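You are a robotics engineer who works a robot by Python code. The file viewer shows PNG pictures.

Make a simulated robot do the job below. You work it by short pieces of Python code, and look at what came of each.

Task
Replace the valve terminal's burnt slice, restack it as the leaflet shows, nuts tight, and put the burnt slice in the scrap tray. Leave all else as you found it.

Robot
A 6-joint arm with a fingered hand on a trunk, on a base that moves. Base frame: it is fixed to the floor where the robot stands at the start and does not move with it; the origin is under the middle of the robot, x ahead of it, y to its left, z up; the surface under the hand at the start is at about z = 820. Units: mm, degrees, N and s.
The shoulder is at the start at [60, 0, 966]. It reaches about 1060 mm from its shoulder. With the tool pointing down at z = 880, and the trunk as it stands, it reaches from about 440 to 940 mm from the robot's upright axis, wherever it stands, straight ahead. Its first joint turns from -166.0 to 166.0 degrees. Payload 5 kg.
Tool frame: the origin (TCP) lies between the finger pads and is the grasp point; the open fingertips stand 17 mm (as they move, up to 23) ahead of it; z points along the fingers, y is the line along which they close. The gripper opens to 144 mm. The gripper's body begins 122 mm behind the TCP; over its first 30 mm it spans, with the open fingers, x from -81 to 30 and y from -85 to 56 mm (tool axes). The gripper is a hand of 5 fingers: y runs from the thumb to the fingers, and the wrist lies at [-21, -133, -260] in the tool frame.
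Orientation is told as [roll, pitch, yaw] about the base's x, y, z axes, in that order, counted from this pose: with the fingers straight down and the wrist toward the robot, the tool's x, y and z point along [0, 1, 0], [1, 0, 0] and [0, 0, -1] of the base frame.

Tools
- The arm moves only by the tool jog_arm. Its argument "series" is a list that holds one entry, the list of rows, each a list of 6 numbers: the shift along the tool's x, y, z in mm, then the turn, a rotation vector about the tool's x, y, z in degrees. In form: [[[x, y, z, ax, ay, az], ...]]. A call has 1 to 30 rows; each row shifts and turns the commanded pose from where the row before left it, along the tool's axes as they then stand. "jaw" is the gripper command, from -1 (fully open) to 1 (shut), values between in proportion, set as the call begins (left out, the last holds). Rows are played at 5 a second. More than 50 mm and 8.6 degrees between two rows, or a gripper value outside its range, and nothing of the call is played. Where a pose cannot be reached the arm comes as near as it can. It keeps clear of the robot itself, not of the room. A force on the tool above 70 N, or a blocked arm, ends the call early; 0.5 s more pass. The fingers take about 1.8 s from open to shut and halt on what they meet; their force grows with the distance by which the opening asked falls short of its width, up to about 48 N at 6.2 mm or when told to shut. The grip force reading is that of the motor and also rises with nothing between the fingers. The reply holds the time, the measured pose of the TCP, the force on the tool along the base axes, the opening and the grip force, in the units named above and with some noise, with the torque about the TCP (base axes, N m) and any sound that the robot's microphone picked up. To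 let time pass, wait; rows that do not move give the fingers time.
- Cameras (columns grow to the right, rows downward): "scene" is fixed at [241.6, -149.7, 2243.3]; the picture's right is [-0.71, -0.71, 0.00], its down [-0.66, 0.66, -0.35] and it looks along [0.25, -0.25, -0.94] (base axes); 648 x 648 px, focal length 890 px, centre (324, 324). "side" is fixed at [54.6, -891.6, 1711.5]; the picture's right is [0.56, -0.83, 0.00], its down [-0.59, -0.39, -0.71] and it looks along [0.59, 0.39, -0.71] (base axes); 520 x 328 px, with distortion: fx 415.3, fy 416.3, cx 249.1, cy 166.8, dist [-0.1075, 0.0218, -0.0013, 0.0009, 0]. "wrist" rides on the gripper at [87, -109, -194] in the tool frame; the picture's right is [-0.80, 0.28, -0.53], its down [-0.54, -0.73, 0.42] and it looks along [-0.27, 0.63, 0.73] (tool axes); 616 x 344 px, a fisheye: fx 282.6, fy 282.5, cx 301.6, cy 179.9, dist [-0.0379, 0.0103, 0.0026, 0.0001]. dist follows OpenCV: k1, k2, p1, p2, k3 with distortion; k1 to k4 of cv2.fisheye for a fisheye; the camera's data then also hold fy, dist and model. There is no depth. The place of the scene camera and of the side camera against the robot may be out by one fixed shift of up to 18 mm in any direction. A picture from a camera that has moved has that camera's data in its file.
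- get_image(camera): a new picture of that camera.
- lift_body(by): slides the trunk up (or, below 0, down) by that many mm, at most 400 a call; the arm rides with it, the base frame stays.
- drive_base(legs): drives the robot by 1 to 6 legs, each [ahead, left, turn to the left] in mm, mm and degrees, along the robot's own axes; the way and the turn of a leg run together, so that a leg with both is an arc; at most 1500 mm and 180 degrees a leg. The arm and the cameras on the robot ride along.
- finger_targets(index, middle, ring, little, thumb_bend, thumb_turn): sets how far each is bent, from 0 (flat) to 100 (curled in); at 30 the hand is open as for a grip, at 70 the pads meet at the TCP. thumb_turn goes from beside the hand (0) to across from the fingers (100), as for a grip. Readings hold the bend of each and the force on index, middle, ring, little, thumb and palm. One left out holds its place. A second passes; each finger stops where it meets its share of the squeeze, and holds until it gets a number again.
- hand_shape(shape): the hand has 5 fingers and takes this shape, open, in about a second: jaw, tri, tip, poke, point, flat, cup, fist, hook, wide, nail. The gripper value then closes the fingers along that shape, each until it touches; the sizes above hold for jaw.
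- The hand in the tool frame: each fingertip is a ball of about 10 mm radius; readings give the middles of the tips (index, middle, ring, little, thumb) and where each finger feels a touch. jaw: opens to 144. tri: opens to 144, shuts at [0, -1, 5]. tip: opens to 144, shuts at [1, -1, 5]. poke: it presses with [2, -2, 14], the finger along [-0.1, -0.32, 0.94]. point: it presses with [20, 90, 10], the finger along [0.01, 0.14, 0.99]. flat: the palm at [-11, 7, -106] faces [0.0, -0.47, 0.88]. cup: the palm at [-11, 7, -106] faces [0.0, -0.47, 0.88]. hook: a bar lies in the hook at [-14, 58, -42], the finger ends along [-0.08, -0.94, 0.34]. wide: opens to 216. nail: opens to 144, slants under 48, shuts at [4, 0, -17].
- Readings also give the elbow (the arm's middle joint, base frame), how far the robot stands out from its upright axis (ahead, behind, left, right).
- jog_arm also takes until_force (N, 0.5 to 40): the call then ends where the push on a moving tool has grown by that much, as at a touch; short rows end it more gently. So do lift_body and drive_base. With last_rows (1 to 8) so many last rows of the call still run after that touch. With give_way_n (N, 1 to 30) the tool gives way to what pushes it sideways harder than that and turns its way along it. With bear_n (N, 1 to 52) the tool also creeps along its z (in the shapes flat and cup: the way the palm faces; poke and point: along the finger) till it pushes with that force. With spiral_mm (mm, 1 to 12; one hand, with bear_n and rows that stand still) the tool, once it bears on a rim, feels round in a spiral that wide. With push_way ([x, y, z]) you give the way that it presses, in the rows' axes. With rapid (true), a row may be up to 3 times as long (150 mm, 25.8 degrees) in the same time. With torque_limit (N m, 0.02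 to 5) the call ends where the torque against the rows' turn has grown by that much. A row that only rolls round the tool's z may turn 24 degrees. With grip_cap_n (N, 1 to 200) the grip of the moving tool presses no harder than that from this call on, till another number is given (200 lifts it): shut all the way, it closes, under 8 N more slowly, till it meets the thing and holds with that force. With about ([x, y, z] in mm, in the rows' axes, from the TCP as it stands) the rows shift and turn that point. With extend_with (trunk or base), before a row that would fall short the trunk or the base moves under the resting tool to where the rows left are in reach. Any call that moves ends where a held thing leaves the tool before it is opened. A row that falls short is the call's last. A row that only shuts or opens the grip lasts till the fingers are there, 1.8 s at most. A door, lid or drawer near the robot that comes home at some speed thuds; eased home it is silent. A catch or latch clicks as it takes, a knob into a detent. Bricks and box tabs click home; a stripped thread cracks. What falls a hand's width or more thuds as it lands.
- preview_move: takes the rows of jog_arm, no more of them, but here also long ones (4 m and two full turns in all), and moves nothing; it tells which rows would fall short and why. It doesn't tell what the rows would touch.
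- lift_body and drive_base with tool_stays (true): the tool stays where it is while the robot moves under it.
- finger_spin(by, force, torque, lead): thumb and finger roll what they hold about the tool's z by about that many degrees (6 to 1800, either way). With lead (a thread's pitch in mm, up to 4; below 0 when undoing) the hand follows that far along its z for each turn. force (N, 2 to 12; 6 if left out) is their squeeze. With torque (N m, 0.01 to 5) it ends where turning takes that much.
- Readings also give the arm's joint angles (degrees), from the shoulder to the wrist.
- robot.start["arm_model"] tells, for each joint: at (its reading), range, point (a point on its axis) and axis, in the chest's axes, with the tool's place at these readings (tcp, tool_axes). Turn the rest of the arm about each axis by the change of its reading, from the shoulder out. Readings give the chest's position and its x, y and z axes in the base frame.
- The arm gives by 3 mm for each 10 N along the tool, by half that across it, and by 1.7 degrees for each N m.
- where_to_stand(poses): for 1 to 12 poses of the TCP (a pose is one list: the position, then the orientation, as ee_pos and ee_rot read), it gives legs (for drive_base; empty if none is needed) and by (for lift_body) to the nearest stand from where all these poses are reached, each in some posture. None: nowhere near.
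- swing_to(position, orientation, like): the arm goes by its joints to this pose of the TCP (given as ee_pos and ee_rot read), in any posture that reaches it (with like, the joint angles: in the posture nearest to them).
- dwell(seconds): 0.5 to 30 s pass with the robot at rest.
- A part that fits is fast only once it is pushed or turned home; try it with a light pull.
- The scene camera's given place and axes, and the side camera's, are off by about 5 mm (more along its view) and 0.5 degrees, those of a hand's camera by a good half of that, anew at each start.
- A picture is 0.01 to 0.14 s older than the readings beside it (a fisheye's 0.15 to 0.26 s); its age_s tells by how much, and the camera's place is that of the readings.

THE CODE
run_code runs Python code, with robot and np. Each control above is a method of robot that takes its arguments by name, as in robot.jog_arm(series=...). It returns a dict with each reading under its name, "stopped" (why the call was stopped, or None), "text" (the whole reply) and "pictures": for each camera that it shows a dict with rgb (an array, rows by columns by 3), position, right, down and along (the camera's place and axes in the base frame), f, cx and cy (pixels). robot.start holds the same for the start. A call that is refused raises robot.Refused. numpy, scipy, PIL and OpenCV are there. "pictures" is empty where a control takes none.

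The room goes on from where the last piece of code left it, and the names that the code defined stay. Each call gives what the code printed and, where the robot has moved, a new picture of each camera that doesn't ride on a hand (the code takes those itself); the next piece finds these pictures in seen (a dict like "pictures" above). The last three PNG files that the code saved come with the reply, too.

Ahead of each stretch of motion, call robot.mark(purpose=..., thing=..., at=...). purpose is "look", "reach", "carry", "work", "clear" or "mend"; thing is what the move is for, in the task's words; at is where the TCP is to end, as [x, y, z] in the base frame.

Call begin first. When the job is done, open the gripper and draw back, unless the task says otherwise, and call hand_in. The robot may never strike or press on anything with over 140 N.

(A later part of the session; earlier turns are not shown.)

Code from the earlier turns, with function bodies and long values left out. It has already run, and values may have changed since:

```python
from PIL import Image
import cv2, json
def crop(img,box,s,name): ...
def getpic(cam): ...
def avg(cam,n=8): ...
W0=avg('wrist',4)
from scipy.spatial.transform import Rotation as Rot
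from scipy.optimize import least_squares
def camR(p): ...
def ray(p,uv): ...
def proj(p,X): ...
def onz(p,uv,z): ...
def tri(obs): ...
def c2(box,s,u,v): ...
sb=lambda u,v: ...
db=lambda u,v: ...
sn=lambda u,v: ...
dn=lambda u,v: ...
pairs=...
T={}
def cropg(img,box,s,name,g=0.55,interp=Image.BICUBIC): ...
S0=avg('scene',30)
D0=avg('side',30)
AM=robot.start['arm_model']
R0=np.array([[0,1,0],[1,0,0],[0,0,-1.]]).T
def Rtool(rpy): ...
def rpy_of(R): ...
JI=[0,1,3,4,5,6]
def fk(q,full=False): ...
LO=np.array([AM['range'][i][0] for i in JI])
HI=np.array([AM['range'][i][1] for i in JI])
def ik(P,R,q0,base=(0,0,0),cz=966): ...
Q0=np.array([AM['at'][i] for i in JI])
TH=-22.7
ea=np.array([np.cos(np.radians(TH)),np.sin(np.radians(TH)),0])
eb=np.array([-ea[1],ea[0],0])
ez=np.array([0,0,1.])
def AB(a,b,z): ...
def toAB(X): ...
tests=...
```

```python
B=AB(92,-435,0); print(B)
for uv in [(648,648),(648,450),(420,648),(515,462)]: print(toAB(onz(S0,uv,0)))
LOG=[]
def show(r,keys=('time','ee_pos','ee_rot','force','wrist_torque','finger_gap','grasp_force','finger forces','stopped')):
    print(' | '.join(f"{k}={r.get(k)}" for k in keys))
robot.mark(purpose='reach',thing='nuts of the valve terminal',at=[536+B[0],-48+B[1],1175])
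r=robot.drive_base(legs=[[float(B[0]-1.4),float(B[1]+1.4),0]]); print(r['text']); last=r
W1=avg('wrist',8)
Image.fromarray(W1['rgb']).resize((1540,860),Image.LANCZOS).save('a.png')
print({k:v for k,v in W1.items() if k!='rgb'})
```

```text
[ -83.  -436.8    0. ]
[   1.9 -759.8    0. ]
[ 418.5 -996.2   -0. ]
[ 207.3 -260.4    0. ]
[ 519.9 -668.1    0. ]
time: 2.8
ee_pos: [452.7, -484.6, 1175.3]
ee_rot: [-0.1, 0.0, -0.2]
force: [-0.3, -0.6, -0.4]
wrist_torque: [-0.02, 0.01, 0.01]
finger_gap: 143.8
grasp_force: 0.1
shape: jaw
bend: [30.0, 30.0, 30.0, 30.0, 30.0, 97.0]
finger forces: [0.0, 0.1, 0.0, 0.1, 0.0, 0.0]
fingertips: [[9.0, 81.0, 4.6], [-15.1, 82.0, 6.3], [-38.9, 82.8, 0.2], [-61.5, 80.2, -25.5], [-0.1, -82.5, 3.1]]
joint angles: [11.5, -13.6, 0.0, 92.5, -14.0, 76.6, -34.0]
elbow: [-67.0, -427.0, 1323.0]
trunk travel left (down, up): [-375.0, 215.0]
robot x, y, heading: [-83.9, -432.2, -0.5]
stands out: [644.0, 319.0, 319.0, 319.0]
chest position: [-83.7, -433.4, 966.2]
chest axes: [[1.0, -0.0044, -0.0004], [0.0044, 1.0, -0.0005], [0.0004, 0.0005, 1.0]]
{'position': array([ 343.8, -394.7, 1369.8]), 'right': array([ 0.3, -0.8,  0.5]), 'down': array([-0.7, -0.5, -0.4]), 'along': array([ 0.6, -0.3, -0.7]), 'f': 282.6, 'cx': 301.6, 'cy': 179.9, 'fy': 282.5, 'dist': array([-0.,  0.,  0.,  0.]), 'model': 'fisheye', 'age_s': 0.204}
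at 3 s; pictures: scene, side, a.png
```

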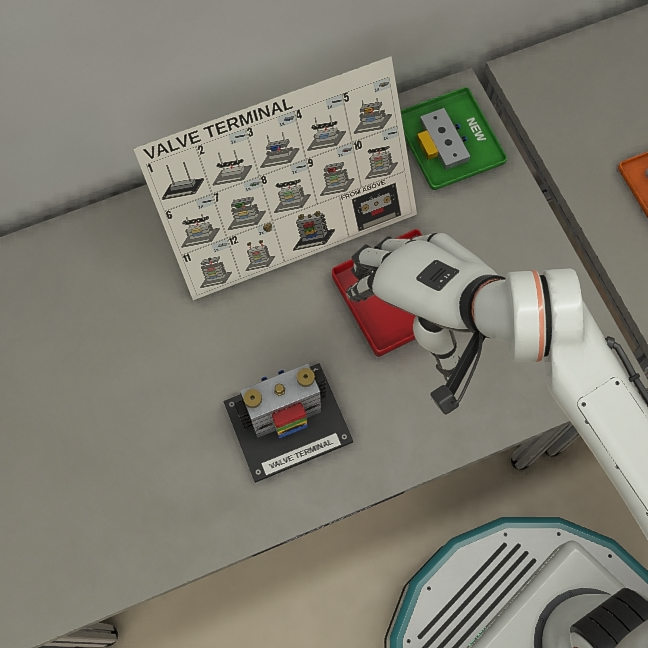

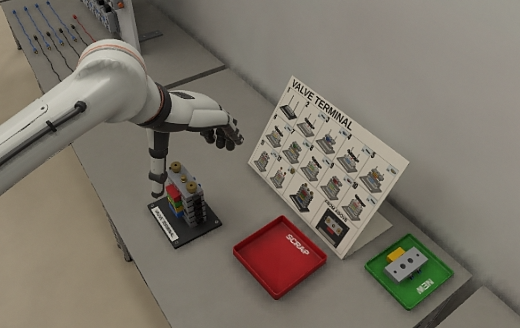

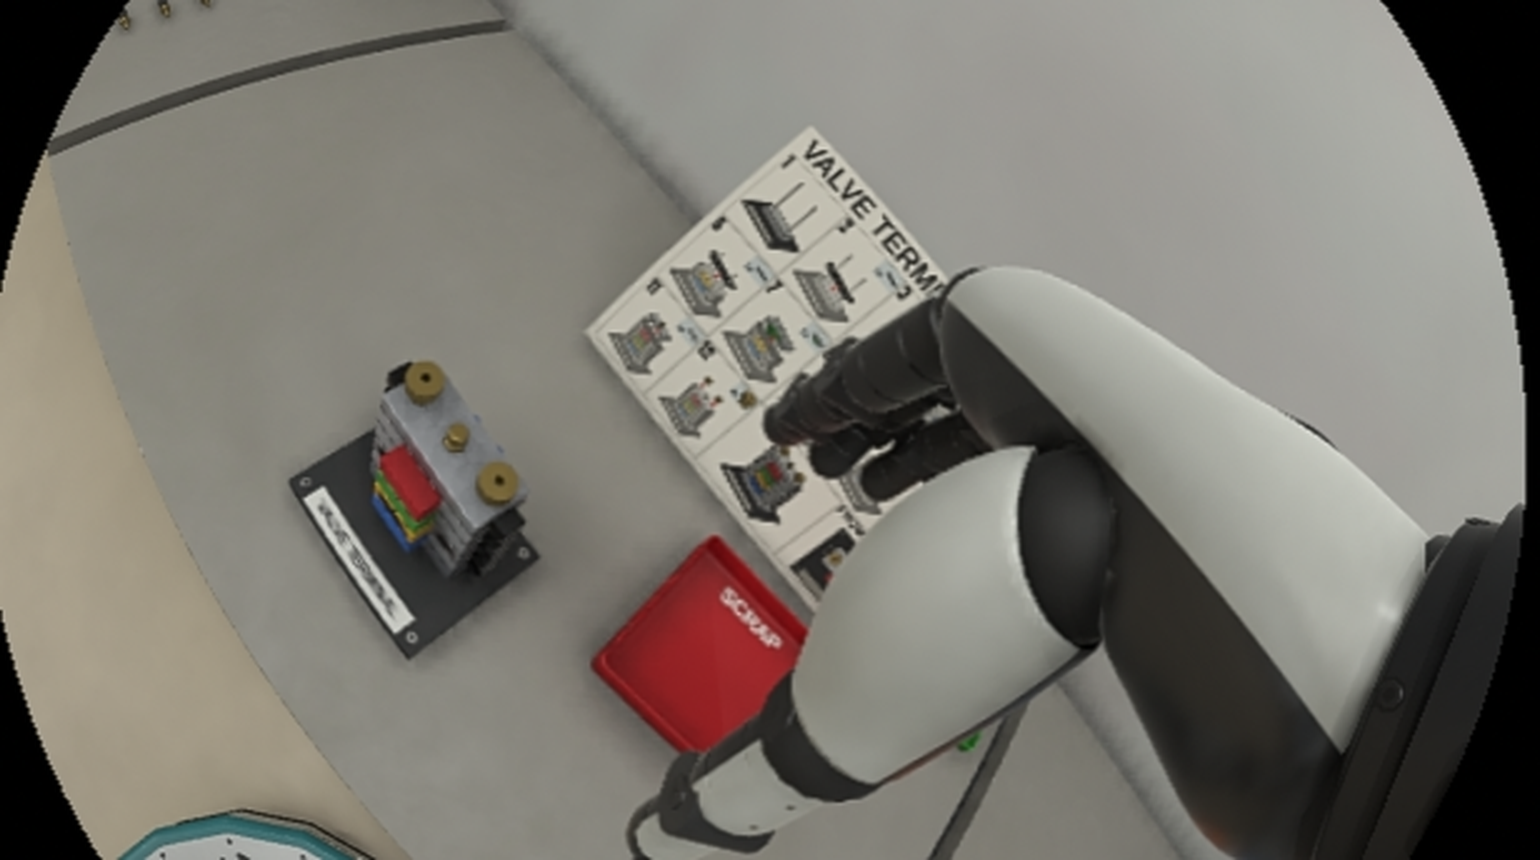

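```python
def orth(M):
    U,_,Vt=np.linalg.svd(M); return U@Vt
def avg(cam,n=8):
    ps=[getpic(cam) for i in range(n)]
    p=dict(ps[-1]); p['rgb']=np.clip(np.mean([q['rgb'].astype(float) for q in ps],0),0,255).round().astype(np.uint8)
    p['position']=np.mean([q['position'] for q in ps],0); M=orth(np.mean([camR(q) for q in ps],0))
    p['right'],p['down'],p['along']=M.T; p['pstd']=np.std([q['position'] for q in ps],0); return p
r=robot.get_image(camera='wrist'); print({k:v for k,v in r.items() if k!='pictures'})
W1=avg('wrist',16); print(W1['position'],W1['pstd'].tolist())
cropg(W1['rgb'],(105,135,225,270),9,'a.png',0.7)
S1=avg('scene',10); D1=avg('side',10)
cropg(W0['rgb'],(310,285,470,344),8,'b.png',0.7)
```

```text
{'stopped': None, 'text': 'taken', 'taken': ''}
[ 343.8 -394.7 1369.8] [1.1368683772161603e-13, 1.1368683772161603e-13, 4.547473508864641e-13]
at 3 s; pictures: a.png, b.png
```

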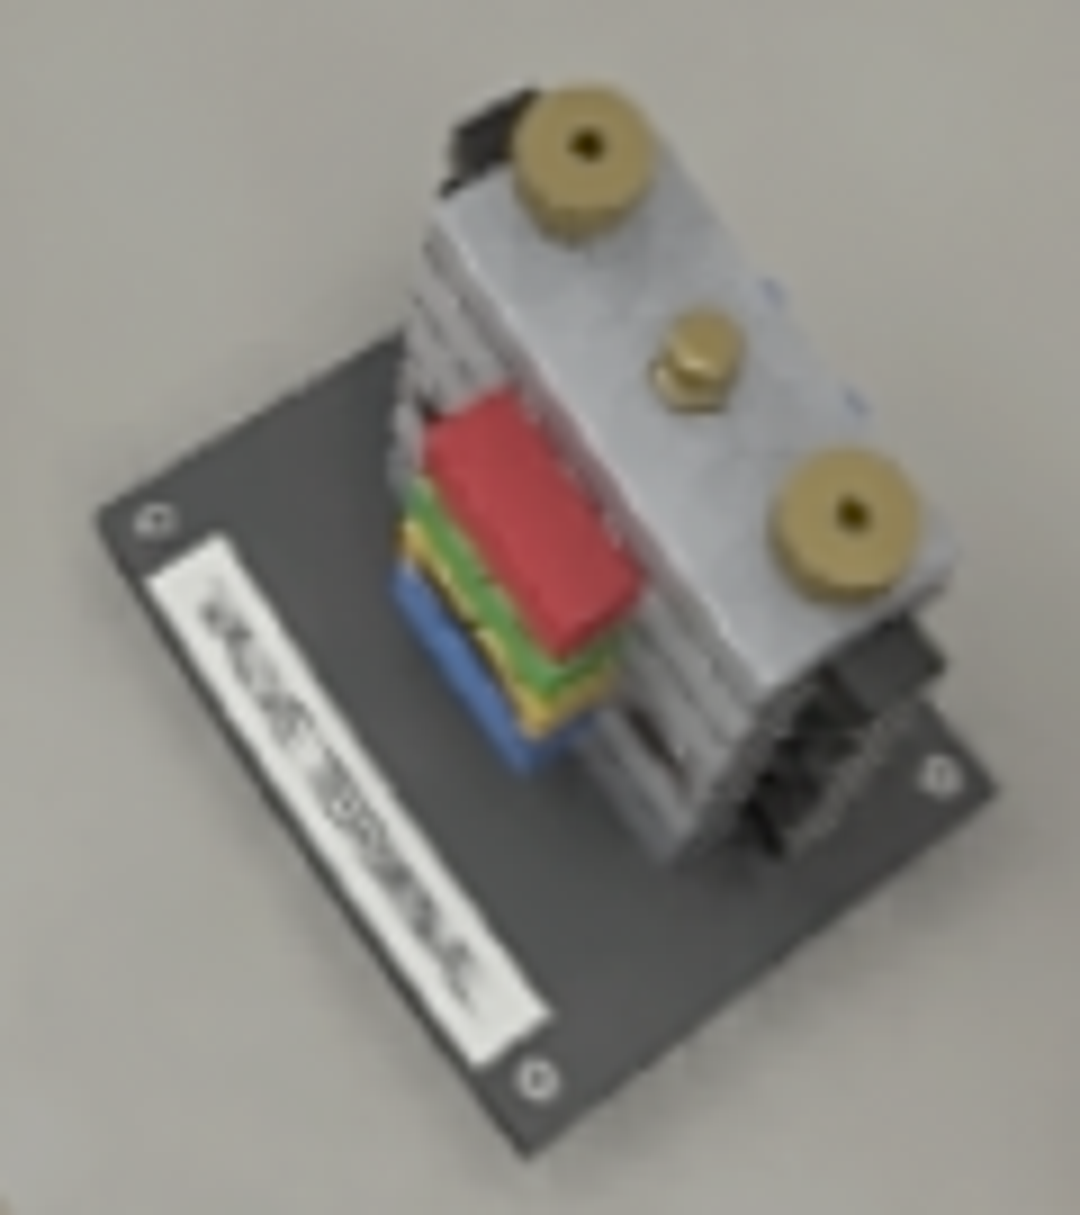

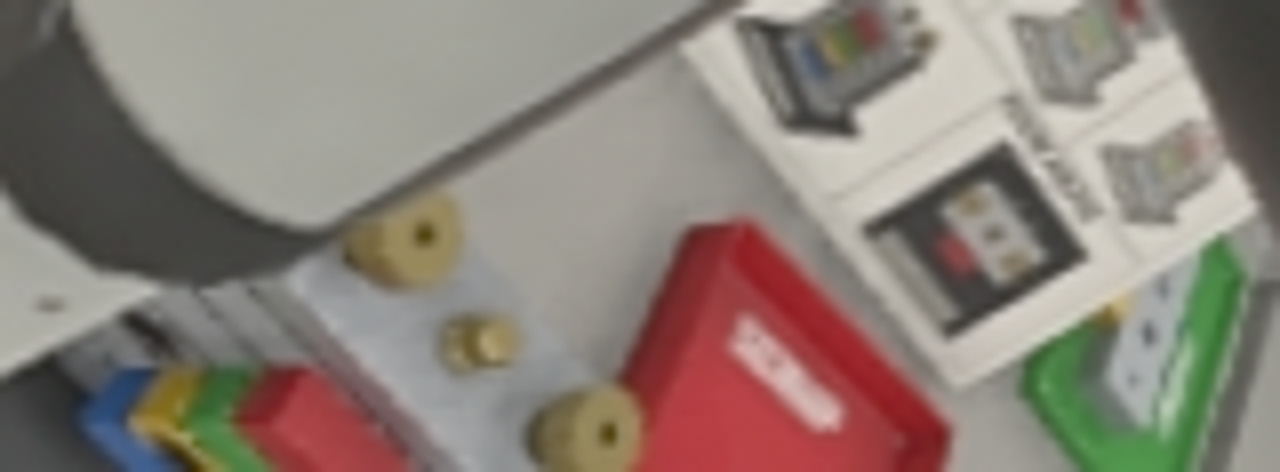

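```python
w1=lambda u,v:c2((105,135),9,u,v); w0=lambda u,v:c2((310,285),8,u,v)
OBS=[]  # (camname, pic, pointname, uv)
for k,(a,b) in pairs.items():
    OBS+= [('scene',S0,k,a),('side',D0,k,b)]
for k,uv in dict(nutL=(586,144),nutR=(853,514),scrFL=(154,521),scrFR=(537,1078),scrBR=(939,776),topFR=(762,686),topFL=(436,207),topBR=(957,562),redFL=(425,430),redFR=(559,641)).items(): OBS.append(('wrist',W1,k,w1(*uv)))
for k,uv in dict(nutL=(425,234),nutR=(608,434),newh2=(1135,381)).items(): OBS.append(('wrist',W0,k,w0(*uv)))
for k in ['nutL','nutR']:
    print(k,[toAB(tri([(p,uv) for c,p,n,uv in OBS if n==k and c=='wrist'])[0])],tri([(p,uv) for c,p,n,uv in OBS if n==k and c=='wrist'])[1])
CAL={c:np.zeros(6) for c in ['scene','side','wrist']}
def corr(p,c,cal=None):
    x=(cal or CAL)[c]; R=camR(p); q=dict(p)
    q['position']=p['position']+(R@x[:3] if c=='wrist' else x[:3])
    R2=R@Rot.from_rotvec(np.radians(x[3:])).as_matrix(); q['right'],q['down'],q['along']=R2.T; return q
LEVEL=[['nutL','nutR'],['scrFL','scrFR','scrBR'],['topFR','topFL','topBR'],['redFL','redFR'],['newh1','newh2','nc1','nc2','nc3','nc4'],['y1','y2']]
EXTRA=[]
def bundle(verbose=True):
    names=sorted(set(o[2] for o in OBS)); idx={n:i for i,n in enumerate(names)}
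    X0=np.array([T[n] if n in T else tri([(corr(p,c),uv) for c,p,m,uv in OBS if m==n])[0] for n in names])
    groups={}
    for c,p,n,uv in OBS: groups.setdefault(id(p),[c,p,[],[]]); groups[id(p)][2].append(idx[n]); groups[id(p)][3].append(uv)
    G=list(groups.values()); wi=[i for i,g in enumerate(G) if g[0]=='wrist']
    def unpack(x):
        cal={'scene':x[0:6],'side':x[6:12],'wrist':x[12:18]}; n=len(names)*3
        return cal,x[18:18+n].reshape(-1,3),x[18+n:].reshape(-1,6)
    def f(x,det=False):
        cal,X,J=unpack(x); r=[]
        for gi,(c,p,ii,uv) in enumerate(G):
            q=corr(p,c,cal)
            if c=='wrist': q=corr(q,'wrist',{'wrist':J[wi.index(gi)]})
            e=proj(q,X[ii])-np.array(uv); r.append((e/0.3).ravel())
            if det: print(c,'rms',np.sqrt((e**2).mean()).round(2),[(names[i],np.round(v,1).tolist()) for i,v in zip(ii,e) if np.abs(v).max()>0.8])
        r+=[cal['scene'][:3]/11,cal['side'][:3]/11,(cal['scene'][:3]-cal['side'][:3])/8,cal['scene'][3:]/0.5,cal['side'][3:]/0.5,cal['wrist'][:3]/2.5,cal['wrist'][3:]/0.3,(J/np.array([.4,.4,.4,.07,.07,.07])).ravel()]
        for L in LEVEL:
            z=np.array([X[idx[n],2] for n in L if n in idx]); r.append((z-z.mean())/0.2)
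        for fn in EXTRA: r.append(np.atleast_1d(fn(cal,{n:X[i] for n,i in idx.items()})))
        return np.concatenate(r)
    s=least_squares(f,np.r_[CAL['scene'],CAL['side'],CAL['wrist'],X0.ravel(),np.zeros(6*len(wi))],loss='soft_l1',f_scale=2)
    cal,X,J=unpack(s.x); CAL.update(cal); C=np.linalg.pinv(s.jac.T@s.jac); sd=np.sqrt(np.diag(C))
    for n in names: T[n]=X[idx[n]]
    if verbose:
        f(s.x,True)
        for c in cal: print(c,np.round(cal[c],2).tolist())
        for n in names: print(n,toAB(T[n]),sd[18+3*idx[n]:21+3*idx[n]])
bundle()
```

```text
nutL [array([651.2, -67.4, 977.4])] [0.1949546562786054, 0.19495465627865644]
nutR [array([ 651.5, -151. ,  977.8])] [0.44313209344781707, 0.44313209344793664]
scene rms 0.18 []
side rms 0.25 []
wrist rms 0.25 []
wrist rms 0.1 []
scene [10.01, 1.46, -8.3, -0.36, -0.44, -0.06]
side [-3.87, 3.13, 2.73, 0.48, 0.06, 0.12]
wrist [0.25, 0.21, -0.29, 0.29, -0.2, -0.01]
nc1 [1067.4 -534.2  844.2] [5.  4.1 5.1]
nc2 [1068.6 -581.5  844.2] [5.  4.2 5.1]
nc3 [ 959.2 -582.6  844.2] [4.5 3.9 5.1]
nc4 [ 958.7 -535.4  844.2] [4.5 3.8 5.1]
newh1 [1055.7 -557.9  844.2] [4.9 4.1 5.1]
newh2 [ 972.1 -558.4  844.2] [4.6 3.9 5.1]
nutL [651.7 -64.2 976.6] [3.3 3.1 3. ]
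nutR [ 652.4 -148.1  976.5] [3.2 3.  3. ]
plug [ 652.1 -106.5  969.3] [3.3 3.1 3.3]
redFL [608.1 -82.6 937.6] [3.3 3.1 3.2]
redFR [ 607.8 -130.   937.6] [3.3 3.1 3.2]
scrBR [ 696.6 -179.6  835.1] [3.7 3.2 3.7]
scrFL [575.  -32.5 835.1] [3.5 3.4 3.7]
scrFR [ 576.2 -180.3  835.1] [3.5 3.2 3.7]
topBR [ 675.1 -161.   954.5] [3.4 3.  3.2]
topFL [628.6 -52.3 954.4] [3.3 3.2 3.2]
topFR [ 629.1 -161.2  954.5] [3.3 3.  3.2]
y1 [1037.8 -515.1  843.4] [4.9 4.  5.1]
y2 [ 989.3 -515.5  843.3] [4.7 3.8 5.1]
at 3 s; pictures: none, as the robot has not moved
```

```python
from scipy.spatial.transform import Slerp
from scipy.interpolate import PchipInterpolator
def pose_of(r): return np.array(r['ee_pos'],float),Rtool(r['ee_rot'])
def RY(y,roll=0,pitch=0): return Rot.from_euler('z',TH,degrees=True).as_matrix()@Rot.from_euler('xyz',[roll,pitch,y],degrees=True).as_matrix()@R0
def rpyAB(R): return Rot.from_matrix(Rot.from_euler('z',-TH,degrees=True).as_matrix()@R@R0.T).as_euler('xyz',degrees=True)
CMD=list(pose_of(last))
def rows_from(poses,start=None):
    P,R=start or CMD; rows=[]
    for p,r in poses:
        rows.append([float(v) for v in np.r_[R.T@(p-P),np.degrees(Rot.from_matrix(R.T@r).as_rotvec())]]); P,R=p,r
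    return rows
def path(wps,vmax=45,wmax=8,acc=14,vend=None,start=None,rad=25):
    # wps: list of (P,R); corners rounded; returns poses with eased speed
    pts=[tuple(start or CMD)]+list(wps)
    Ps=np.array([p for p,_ in pts]); Rs=Rot.from_matrix([r for _,r in pts])
    seg=[max(np.linalg.norm(Ps[i+1]-Ps[i]),np.degrees((Rs[i].inv()*Rs[i+1]).magnitude())*vmax/wmax,1e-3) for i in range(len(pts)-1)]
    s=np.r_[0,np.cumsum(seg)]; L=s[-1]; sl=Slerp(s,Rs)
    lin=lambda u:np.array([np.interp(u,s,Ps[:,k]) for k in range(3)])
    def at(u):
        for i in range(1,len(s)-1):
            h=min(rad,seg[i-1]/2,seg[i]/2)
            if abs(u-s[i])<h:
                t=(u-s[i]+h)/(2*h); return (1-t)**2*lin(s[i]-h)+2*t*(1-t)*Ps[i]+t*t*lin(s[i]+h)
        return lin(u)
    n=1
    while True:
        v=np.array([min(vmax,acc*(i+1),(vend or acc*0.7)+acc*(n-1-i)) for i in range(n)])
        if v.sum()>=L: break
        n+=1
    us=np.minimum(np.cumsum(v)*L/v.sum(),L)
    return [(at(u),sl(u).as_matrix()) for u in us]
def gapjaw(g,full=144): return float(np.clip(1-2*g/full,-1,1))
def rep(r):
    P,R=pose_of(r)
    F=np.array(r['force']); Tq=np.array(r['wrist_torque'])
    print(f"t={r['time']} AB={toAB(P)} rpy={rpyAB(R)} F={toAB(F)} Tq={np.round(toAB(Tq),2).tolist()} gap={r['finger_gap']} gf={r['grasp_force']} ff={r.get('finger forces')} stop={r['stopped']}", {k:v for k,v in r.items() if k not in robot.start and k!='pictures'})
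def play(poses,still=0,quiet=False,**kw):
    global last
    rows=rows_from(poses)+[[0.]*6]*still
    r=robot.jog_arm(series=[rows],**kw); last=r; LOG.append(r)
    if r['stopped'] or 'bear_n' in kw or 'give_way_n' in kw: CMD[:]=pose_of(r)
    elif poses: CMD[:]=poses[-1]
    if not quiet: rep(r)
    return r
def go(wps,vmax=45,acc=14,vend=None,rad=25,**kw): return play(path(wps,vmax=vmax,acc=acc,vend=vend,rad=rad),**kw)
tgt=AB(652.4,-148.1,1015)
robot.mark(purpose='reach',thing='right nut',at=tgt.tolist())
r=robot.hand_shape(shape='tip'); print(r['text']); CMD[:]=pose_of(r)
r=go([(AB(648,-160,1060),RY(0)),(tgt,RY(0))],jaw=gapjaw(56)); print(r['text'])
W2=avg('wrist',10); print(W2['position'])
Image.fromarray(W2['rgb']).resize((1540,860),Image.LANCZOS).save('a.png')
```

```text
time: 3.7
ee_pos: [452.6, -484.9, 1175.7]
ee_rot: [-0.2, -0.1, -0.2]
force: [-0.4, -0.3, 0.1]
wrist_torque: [-0.02, 0.0, 0.01]
finger_gap: 140.1
grasp_force: 0.1
shape: tip
bend: [32.0, 90.0, 92.0, 93.0, 31.0, 97.0]
finger forces: [0.0, 0.0, 0.1, 0.0, 0.0, 0.0]
fingertips: [[0.3, 75.8, 5.9], [-13.0, -5.3, -60.8], [-36.4, -10.9, -72.1], [-51.7, -13.3, -79.4], [-0.1, -82.5, 3.1]]
joint angles: [11.4, -13.7, 0.0, 92.5, -14.1, 76.6, -33.8]
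elbow: [-67.0, -427.0, 1323.0]
trunk travel left (down, up): [-375.0, 215.0]
robot x, y, heading: [-83.9, -432.3, -0.5]
stands out: [626.0, 319.0, 319.0, 319.0]
chest position: [-83.7, -433.7, 966.2]
chest axes: [[1.0, -0.0044, -0.0004], [0.0044, 1.0, -0.0003], [0.0004, 0.0003, 1.0]]
t=6.4 AB=[ 651.9 -146.4 1015.2] rpy=[0.2 0.  0.2] F=[ 0.5  0.3 -0.6] Tq=[0.04, -0.01, -0.01] gap=56.4 gf=0.1 ff=[0.0, 0.0, 0.1, 0.1, 0.0, 0.1] stop=None {"joints allow a turn about the tool's z of": [100.0, -140.0]}
time: 6.4
ee_pos: [544.9, -386.6, 1015.2]
ee_rot: [0.2, 0.0, -22.5]
force: [0.6, 0.1, -0.6]
wrist_torque: [0.03, -0.02, -0.01]
finger_gap: 56.4
grasp_force: 0.1
shape: tip
bend: [54.0, 93.0, 95.0, 96.0, 55.0, 100.0]
finger forces: [0.0, 0.0, 0.1, 0.1, 0.0, 0.1]
fingertips: [[0.0, 37.9, 4.3], [-11.9, -6.4, -66.8], [-34.7, -10.0, -78.9], [-51.0, -12.0, -87.9], [0.3, -38.4, 3.8]]
joint angles: [-10.4, -1.1, 0.0, 102.6, -40.5, 57.1, 29.4]
elbow: [9.4, -428.2, 1319.7]
joints allow a turn about the tool's z of: [100.0, -140.0]
trunk travel left (down, up): [-375.0, 215.0]
robot x, y, heading: [-83.9, -432.2, -0.5]
stands out: [700.0, 319.0, 319.0, 319.0]
chest position: [-83.4, -433.4, 966.2]
chest axes: [[1.0, -0.0044, -0.0007], [0.0044, 1.0, -0.0005], [0.0007, 0.0005, 1.0]]
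[ 476.8 -263.5 1209.8]
at 6 s; pictures: scene, side, a.png
```

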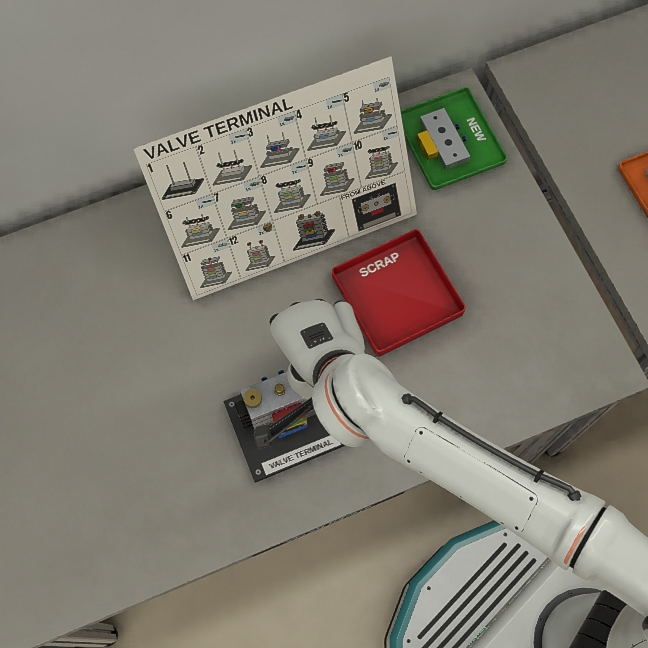

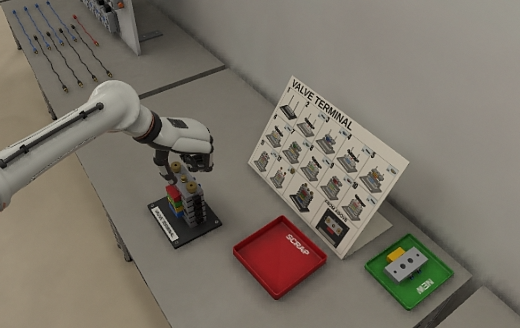

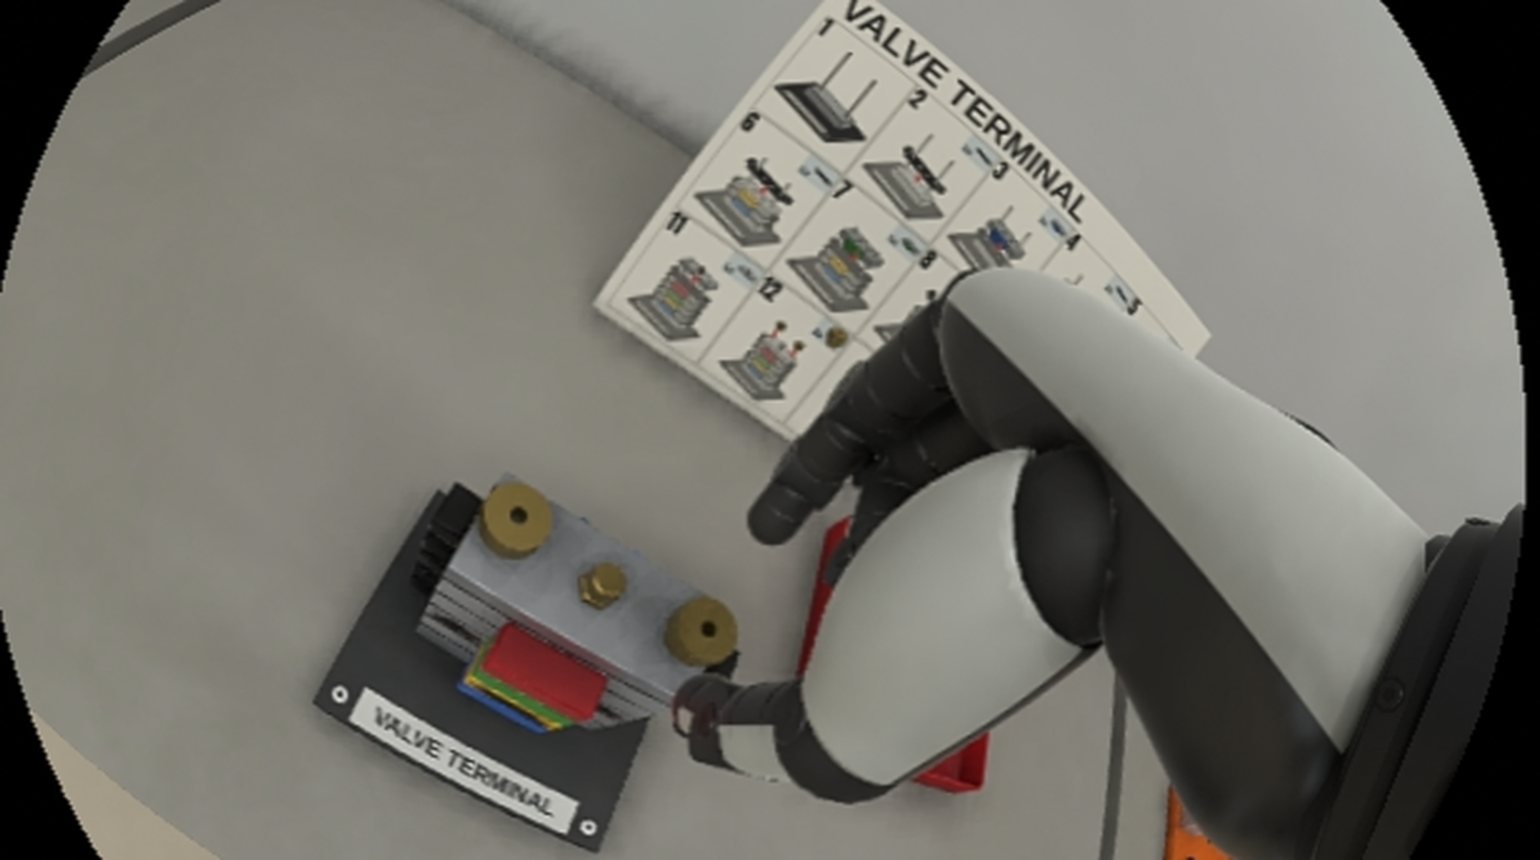

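```python
cropg(W2['rgb'],(120,185,330,344),7,'a.png',0.6)
cropg(W2['rgb'],(155,185,230,275),14,'b.png',0.45)
Wc=corr(W2,'wrist')
for k in ['nutL','nutR','scrFL','scrFR','topFL','redFL','redFR']: print(k,(proj(Wc,T[k])[0]+.5-[120,185])*7)
P,R=pose_of(last)
for t in [last['fingertips'][0],last['fingertips'][4]]: print((proj(Wc,P+R@np.array(t))[0]+.5-[120,185])*7)
print(R.T@(W2['position']-P), np.degrees(Rot.from_matrix((R.T@camR(W2))@(R0.T@camR(W0)).T).as_rotvec()).round(2).tolist())
```

```text
nutL [595.4 148.1]
nutR [1129.9  464.7]
scrFL [103.8 651.7]
scrFR [ 800.8 1022.9]
topFL [407.3 291. ]
redFL [508.8 558.3]
redFR [798.9 721.5]
[1330.7  158.4]
[1149.1  674.2]
[  88.3 -110.  -194.3] [-0.01, 0.18, 0.14]
at 6 s; pictures: a.png, b.png
```

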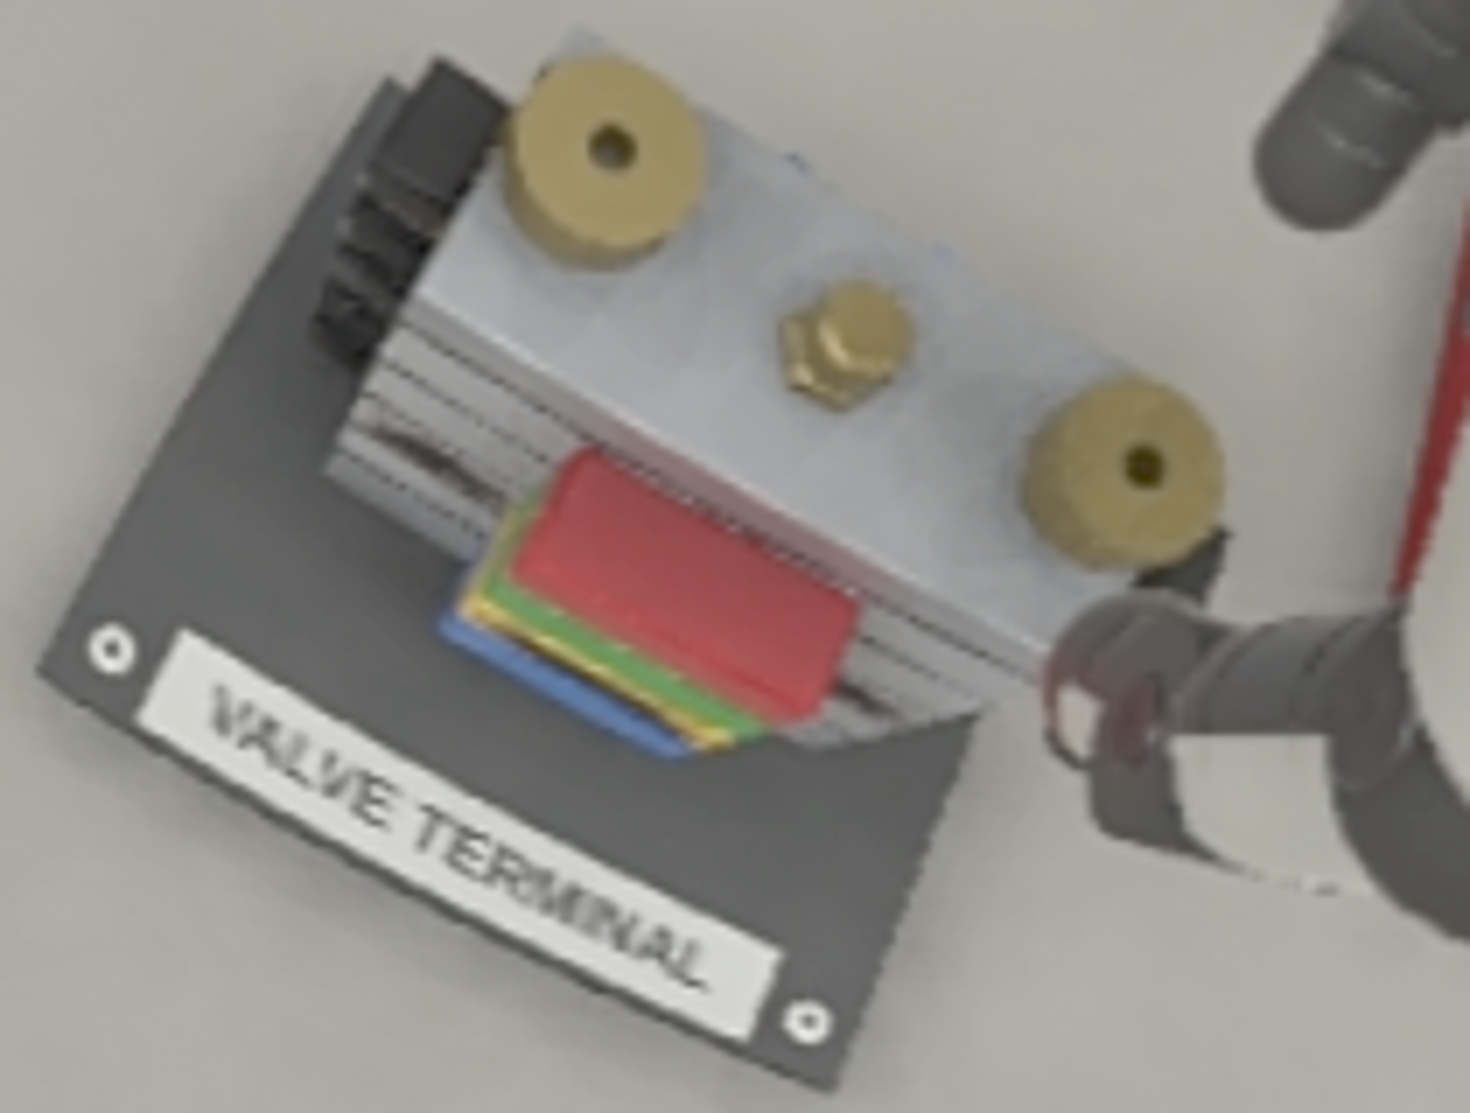

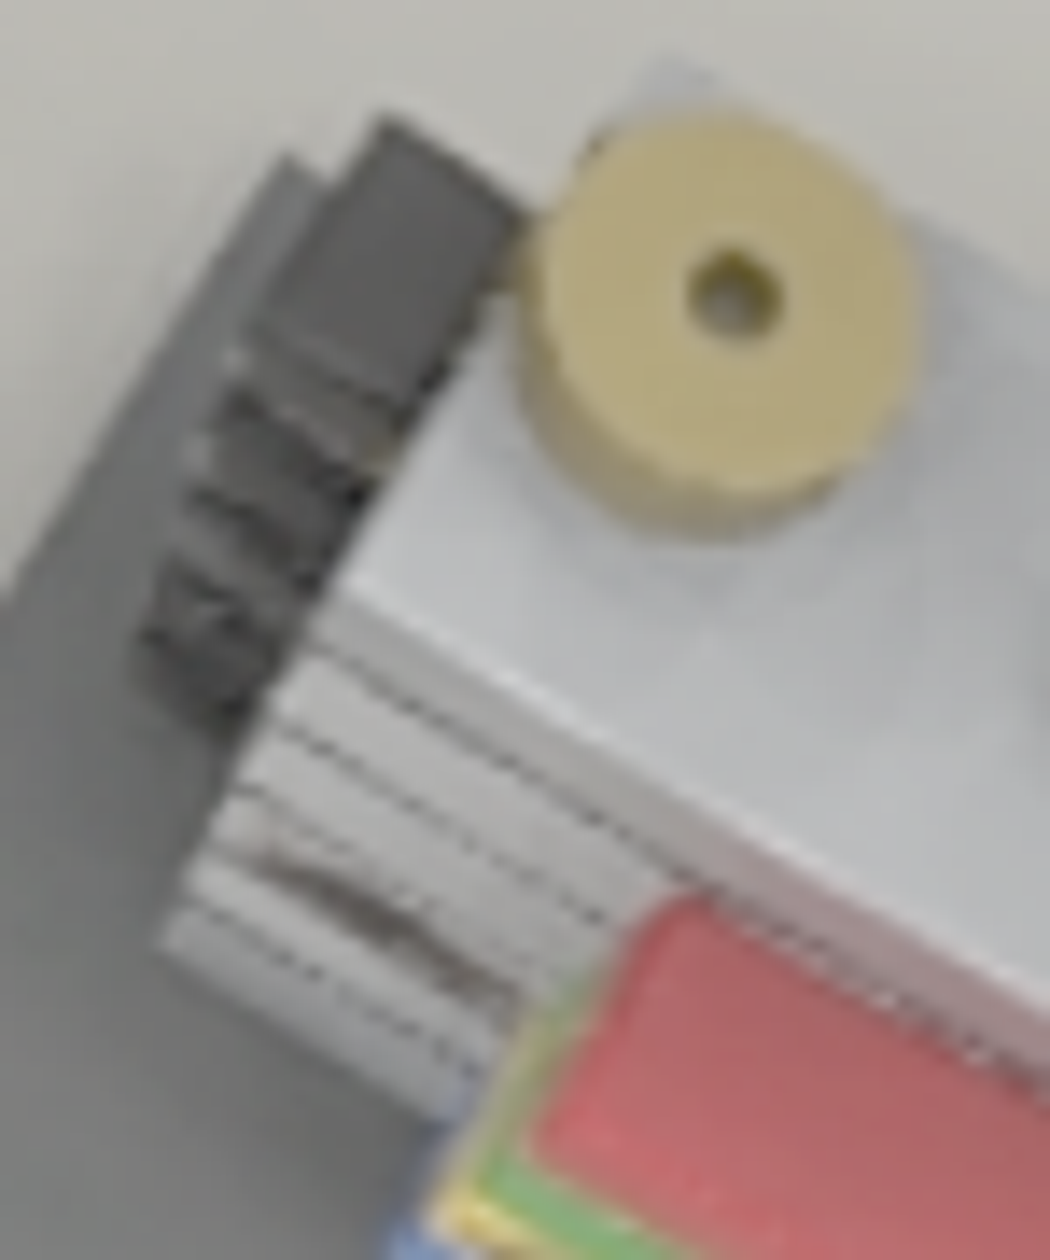

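```python
w2=lambda u,v:c2((120,185),7,u,v); w2b=lambda u,v:c2((155,185),14,u,v); s11=lambda u,v:c2((225,355),11,u,v)
for k,uv in dict(nutL=(612,147),nutR=(1144,467),scrFL=(111,648),scrFR=(808,1021),topFL=(418,291),redFL=(508,572),redFR=(812,714),plug=(868,325)).items(): OBS.append(('wrist',W2,k,w2(*uv)))
OBS+=[('wrist',W2,'tabLBO',w2b(386,108)),('wrist',W1,'tabLBO',w1(535,88)),('scene',S0,'tabLBO',s11(113,533)),
('wrist',W2,'tabLFO',w2b(250,325)),('wrist',W1,'tabLFO',w1(452,133)),('scene',S0,'tabLFO',s11(160,655)),
('wrist',W1,'tabRBO',w1(946,665)),('wrist',W2,'tabRBO',w2(1230,531)),('scene',S0,'tabRBO',s11(1060,160))]
LEVEL.append(['tabLBO','tabLFO','tabRBO'])
P2,R2=pose_of(last); tipw=P2+R2@np.array(last['fingertips'][0])
EXTRA.append(lambda cal,X:((proj(corr(W2,'wrist',cal),tipw)[0]-np.array(w2(1322,165)))/1.0))
bundle()
Wc=corr(W2,'wrist')
def ona(p,uv,a):
    d=ray(p,uv); return p['position']+d*(a-p['position']@ea)/(d@ea)
af=T['topFL']@ea
for uv in [(340,588),(312,642),(272,722),(232,785),(205,845),(178,895),(158,945)]: print('seam',toAB(ona(Wc,w2b(*uv),af)))
zt=T['tabLFO'][2]
for uv in [(528,210),(392,415)]: print('tab inner',toAB(onz(Wc,w2b(*uv),zt)))
for uv in [(232,375),(372,470)]: print('tab bottom',toAB(ona(Wc,w2b(*uv),T['tabLFO']@ea)))
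for uv in [(535,300),(925,300),(735,110),(735,492)]: print('nut rim',toAB(onz(Wc,w2b(*uv),T['nutL'][2])))
for uv in [(687,297),(785,297)]: print('nut hole',toAB(onz(Wc,w2b(*uv),T['nutL'][2])))
```

```text
scene rms 0.22 []
side rms 0.27 []
wrist rms 0.35 [('redFL', [-1.2, 0.3])]
wrist rms 0.09 []
wrist rms 0.36 [('redFL', [0.7, -1.3])]
scene [7.37, 2.38, -7.46, -0.2, -0.46, 0.01]
side [-4.88, 4.7, 4.3, 0.53, 0.18, -0.0]
wrist [0.37, -0.61, -1.4, 0.25, -0.01, -0.03]
nc1 [1066.5 -534.8  850.1] [2.6 3.1 3.4]
nc2 [1067.7 -581.9  850.1] [2.6 3.3 3.4]
nc3 [ 958.4 -582.9  850.1] [2.2 3.  3.4]
nc4 [ 957.9 -535.8  850.1] [2.2 2.8 3.4]
newh1 [1054.8 -558.4  850.1] [2.6 3.2 3.4]
newh2 [ 971.2 -558.9  850.1] [2.2 3.  3.4]
nutL [651.9 -65.6 979.9] [1.3 1.4 2. ]
nutR [ 652.3 -149.2  979.9] [1.3 1.4 2. ]
plug [ 652.4 -107.6  973.5] [1.4 1.4 2.3]
redFL [607.3 -83.2 940.5] [1.4 1.4 2.2]
redFR [ 608.8 -130.9  940.5] [1.3 1.4 2.2]
scrBR [ 697.2 -180.6  838.3] [1.5 1.5 2.4]
scrFL [576.  -33.7 838.3] [1.5 1.5 2.4]
scrFR [ 577.  -181.2  838.3] [1.4 1.4 2.4]
tabLBO [661.4 -38.6 953.8] [1.4 1.4 2.2]
tabLFO [642.1 -38.8 953.8] [1.4 1.4 2.2]
tabRBO [ 661.7 -176.6  953.9] [1.3 1.4 2.2]
topBR [ 675.3 -161.9  957.6] [1.4 1.4 2.2]
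topFL [628.8 -53.5 957.6] [1.4 1.4 2.2]
topFR [ 629.4 -162.1  957.7] [1.4 1.4 2.2]
y1 [1037.  -515.7  849.1] [2.5 3.  3.5]
y2 [ 988.6 -516.   849.1] [2.3 2.9 3.5]
seam [628.8 -53.7 956.4]
seam [628.8 -53.6 943.1]
seam [628.8 -53.6 921. ]
seam [628.8 -53.  899.7]
seam [628.8 -53.1 878.6]
seam [628.8 -52.8 857.9]
seam [628.8 -53.1 836.2]
tab inner [661.5 -51.2 953.8]
tab inner [642.6 -50.6 953.8]
tab bottom [642.1 -38.9 944.2]
tab bottom [642.1 -51.1 943.8]
nut rim [644.3 -55.4 979.9]
nut rim [659.5 -77.2 979.9]
nut rim [663.7 -60.  979.9]
nut rim [640.5 -72.5 979.9]
nut hole [650.3 -63.6 979.9]
nut hole [654.1 -69.1 979.9]
at 6 s; pictures: none, as the robot has not moved
```

```python
PAIRS=[]
def addpair(r,p):
    P,R=pose_of(r); PAIRS.append((R.T@(p['position']-P),R.T@camR(p)))
addpair(robot.start,W0); addpair(last,W2)
def tcp_pic(p=None):
    p=p or getpic('wrist'); c=np.mean([a for a,b in PAIRS],0); M=orth(np.mean([b for a,b in PAIRS],0))
    R=camR(p)@M.T; R=orth(R); return p['position']-R@c,R
def sync(verbose=True):
    p=getpic('wrist'); addpair(last,p); P,R=tcp_pic(p)
    if verbose: print('tcp(pic)',toAB(P),np.round(rpyAB(R),2).tolist(),' cmd',toAB(CMD[0]),np.round(rpyAB(CMD[1]),2).tolist())
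    CMD[:]=[P,R]
P,R=tcp_pic(W2); print(toAB(P),rpyAB(R)); CMD[:]=[P,R]
tgt=AB(652.3,-149.2,976)
robot.mark(purpose='reach',thing='right nut',at=tgt.tolist())
r=go([(tgt,RY(0))],vmax=14,acc=7,jaw=gapjaw(40)); sync()
W3=avg('wrist',6)
r=play([],still=3,jaw=1,grip_cap_n=8); print(r['fingertips']); sync()
W4=avg('wrist',6)
im=Image.new('RGB',(1400,900)); im.paste(cropg(W3['rgb'],(240,170,340,300),7,None,0.6),(0,0)); im.paste(cropg(W4['rgb'],(240,170,340,300),7,None,0.6),(700,0)); im.save('a.png')
print([np.round(a,1).tolist() for a,b in PAIRS])
```

```text
[ 651.2 -146.3 1014.9] [ 0.3 -0.   0.1]
t=7.9 AB=[ 651.8 -151.7  976.1] rpy=[-0.1  0.3 -0.3] F=[0.2 0.3 0.2] Tq=[0.02, 0.02, -0.02] gap=40.2 gf=0.1 ff=[0.1, 0.1, 0.1, 0.1, 0.0, 0.0] stop=None {"joints allow a turn about the tool's z of": [110.0, -140.0]}
tcp(pic) [ 652.1 -151.2  976.2] [-0.23, 0.19, -0.14]  cmd [ 652.3 -149.2  976. ] [-0.0, 0.0, -0.0]
t=10.2 AB=[ 652.  -151.4  976.6] rpy=[-0.1  0.2 -0.3] F=[1.2 0.1 0. ] Tq=[-0.02, 0.02, -0.03] gap=20.6 gf=7.6 ff=[7.4, 0.1, 0.0, 0.1, 6.4, 0.0] stop=None {'mean force': [0.57, 0.02, 0.2], 'touch': [[0.3, 16.0, 6.6], None, None, None, [-0.1, -9.5, 4.2]], "joints allow a turn about the tool's z of": [110.0, -140.0]}
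[[0.1, 22.9, 6.7], [-11.7, -6.3, -79.6], [-34.5, -9.3, -90.3], [-51.7, -8.8, -98.1], [-0.3, -19.2, 3.8]]
tcp(pic) [ 652.2 -151.   976.8] [-0.18, 0.13, -0.19]  cmd [ 652.1 -151.2  976.2] [-0.23, 0.19, -0.14]
[[88.5, -108.9, -194.6], [88.3, -110.0, -194.3], [89.4, -110.0, -194.0], [89.3, -109.9, -194.2]]
at 10 s; pictures: scene, side, a.png
```

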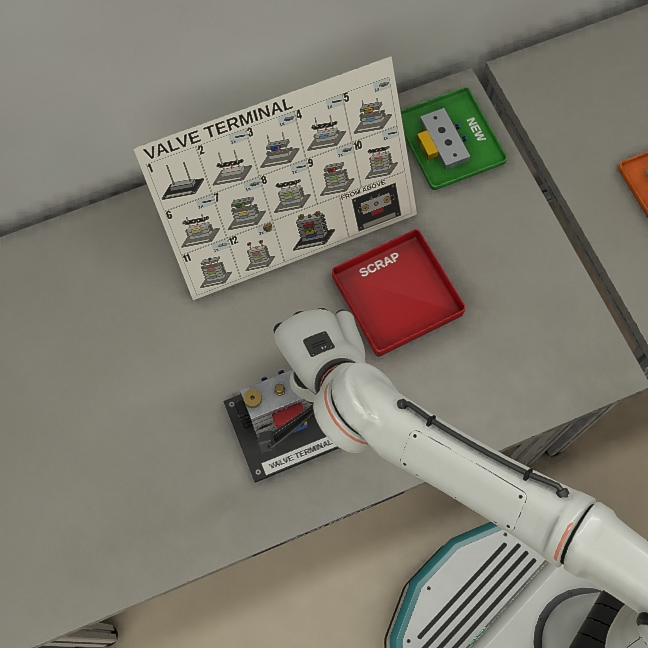

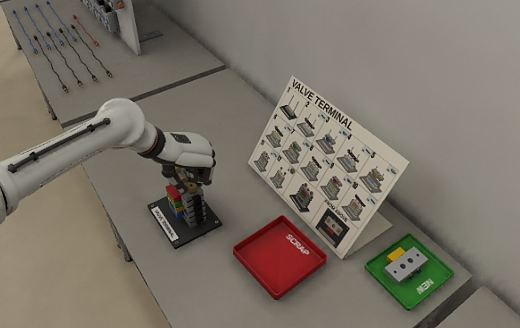

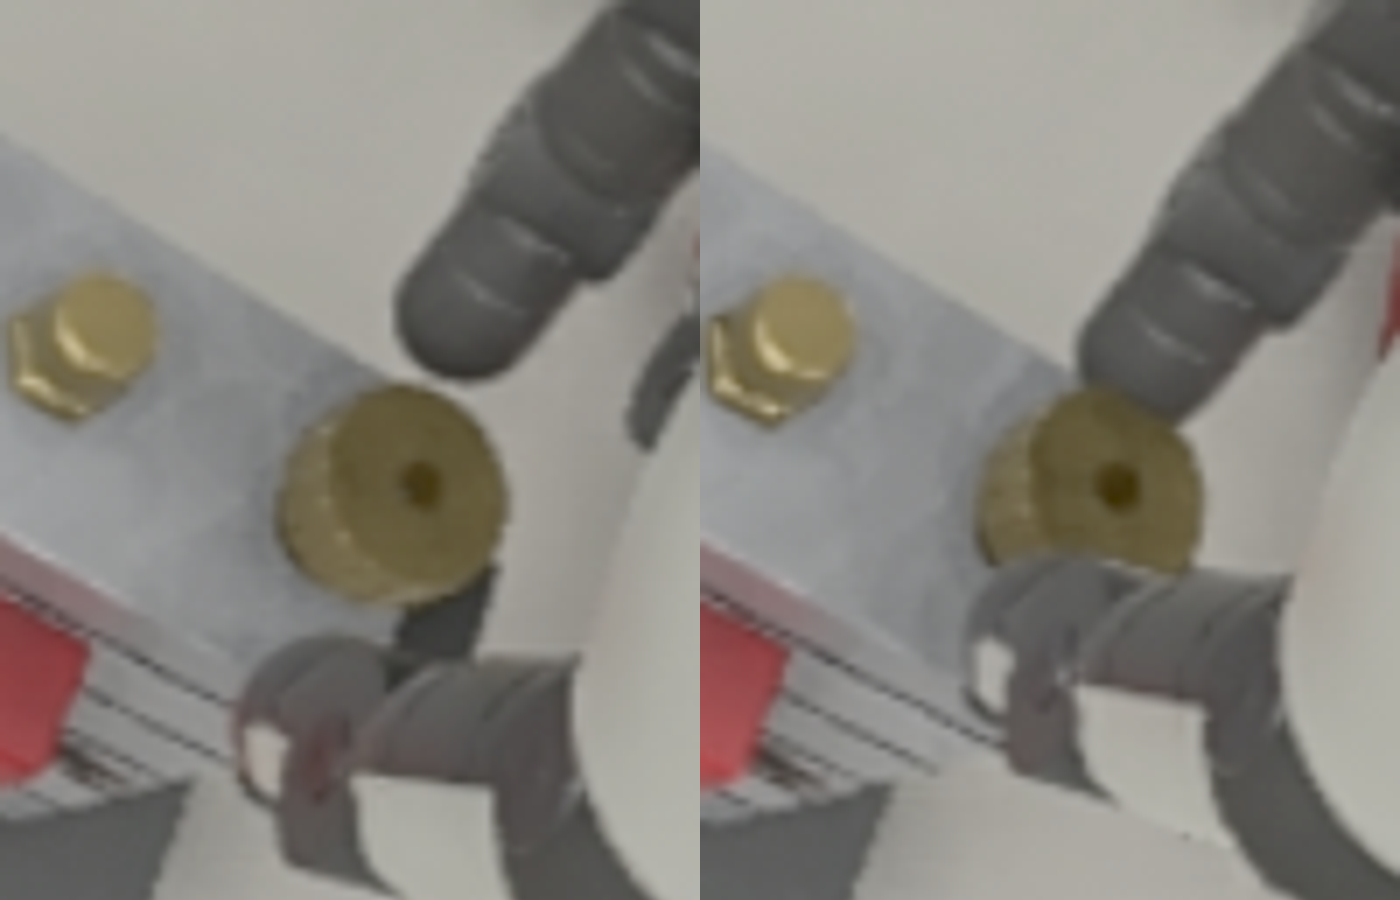

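```python
w3=lambda u,v:c2((240,170),7,u,v)
OBS+=[('wrist',W4,'nutR',w3(419,485)),('wrist',W4,'plug',w3(106,324)),('wrist',W3,'nutR',w3(421,483)),('wrist',W3,'plug',w3(108,322))]
def blob(p,uv,rad=3.5,dark=True):
    g=p['rgb'].astype(float).mean(2); u,v=uv
    for it in range(6):
        yy,xx=np.mgrid[int(v)-12:int(v)+13,int(u)-12:int(u)+13]; yy=yy.clip(0,g.shape[0]-1); xx=xx.clip(0,g.shape[1]-1); d=np.hypot(xx-u,yy-v); G=g[yy,xx]
        bg=np.median(G[(d>rad)&(d<rad+1.5)]); w=((bg-G) if dark else (G-bg)).clip(0)*np.clip(rad+.5-d,0,1); u,v=(w*xx).sum()/w.sum(),(w*yy).sum()/w.sum()
    return (u,v)
for W in [W3,W4]:
    Wc=corr(W,'wrist')
    for k in ['nutL','scrFL','scrFR']:
        uv=proj(Wc,T[k])[0]; print(k,uv)
P4,R4=tcp_pic(W4)
for z in [974,976,978,980,982]:
    print(z,R4.T@(onz(corr(W4,'wrist'),w3(419,485),z)-P4))
cropg(W4['rgb'],(100,130,340,344),6,'a.png',0.6)
```

```text
nutL [213.  185.7]
scrFL [129.8 271.3]
scrFR [240.4 330.4]
nutL [212.9 186.4]
scrFL [129.9 271.8]
scrFR [240.3 330.7]
974 [-0.7  4.3  2.8]
976 [0.2 3.1 0.8]
978 [ 1.1  1.9 -1.2]
980 [ 2.   0.8 -3.2]
982 [ 2.9 -0.4 -5.2]
at 10 s; pictures: a.png
```

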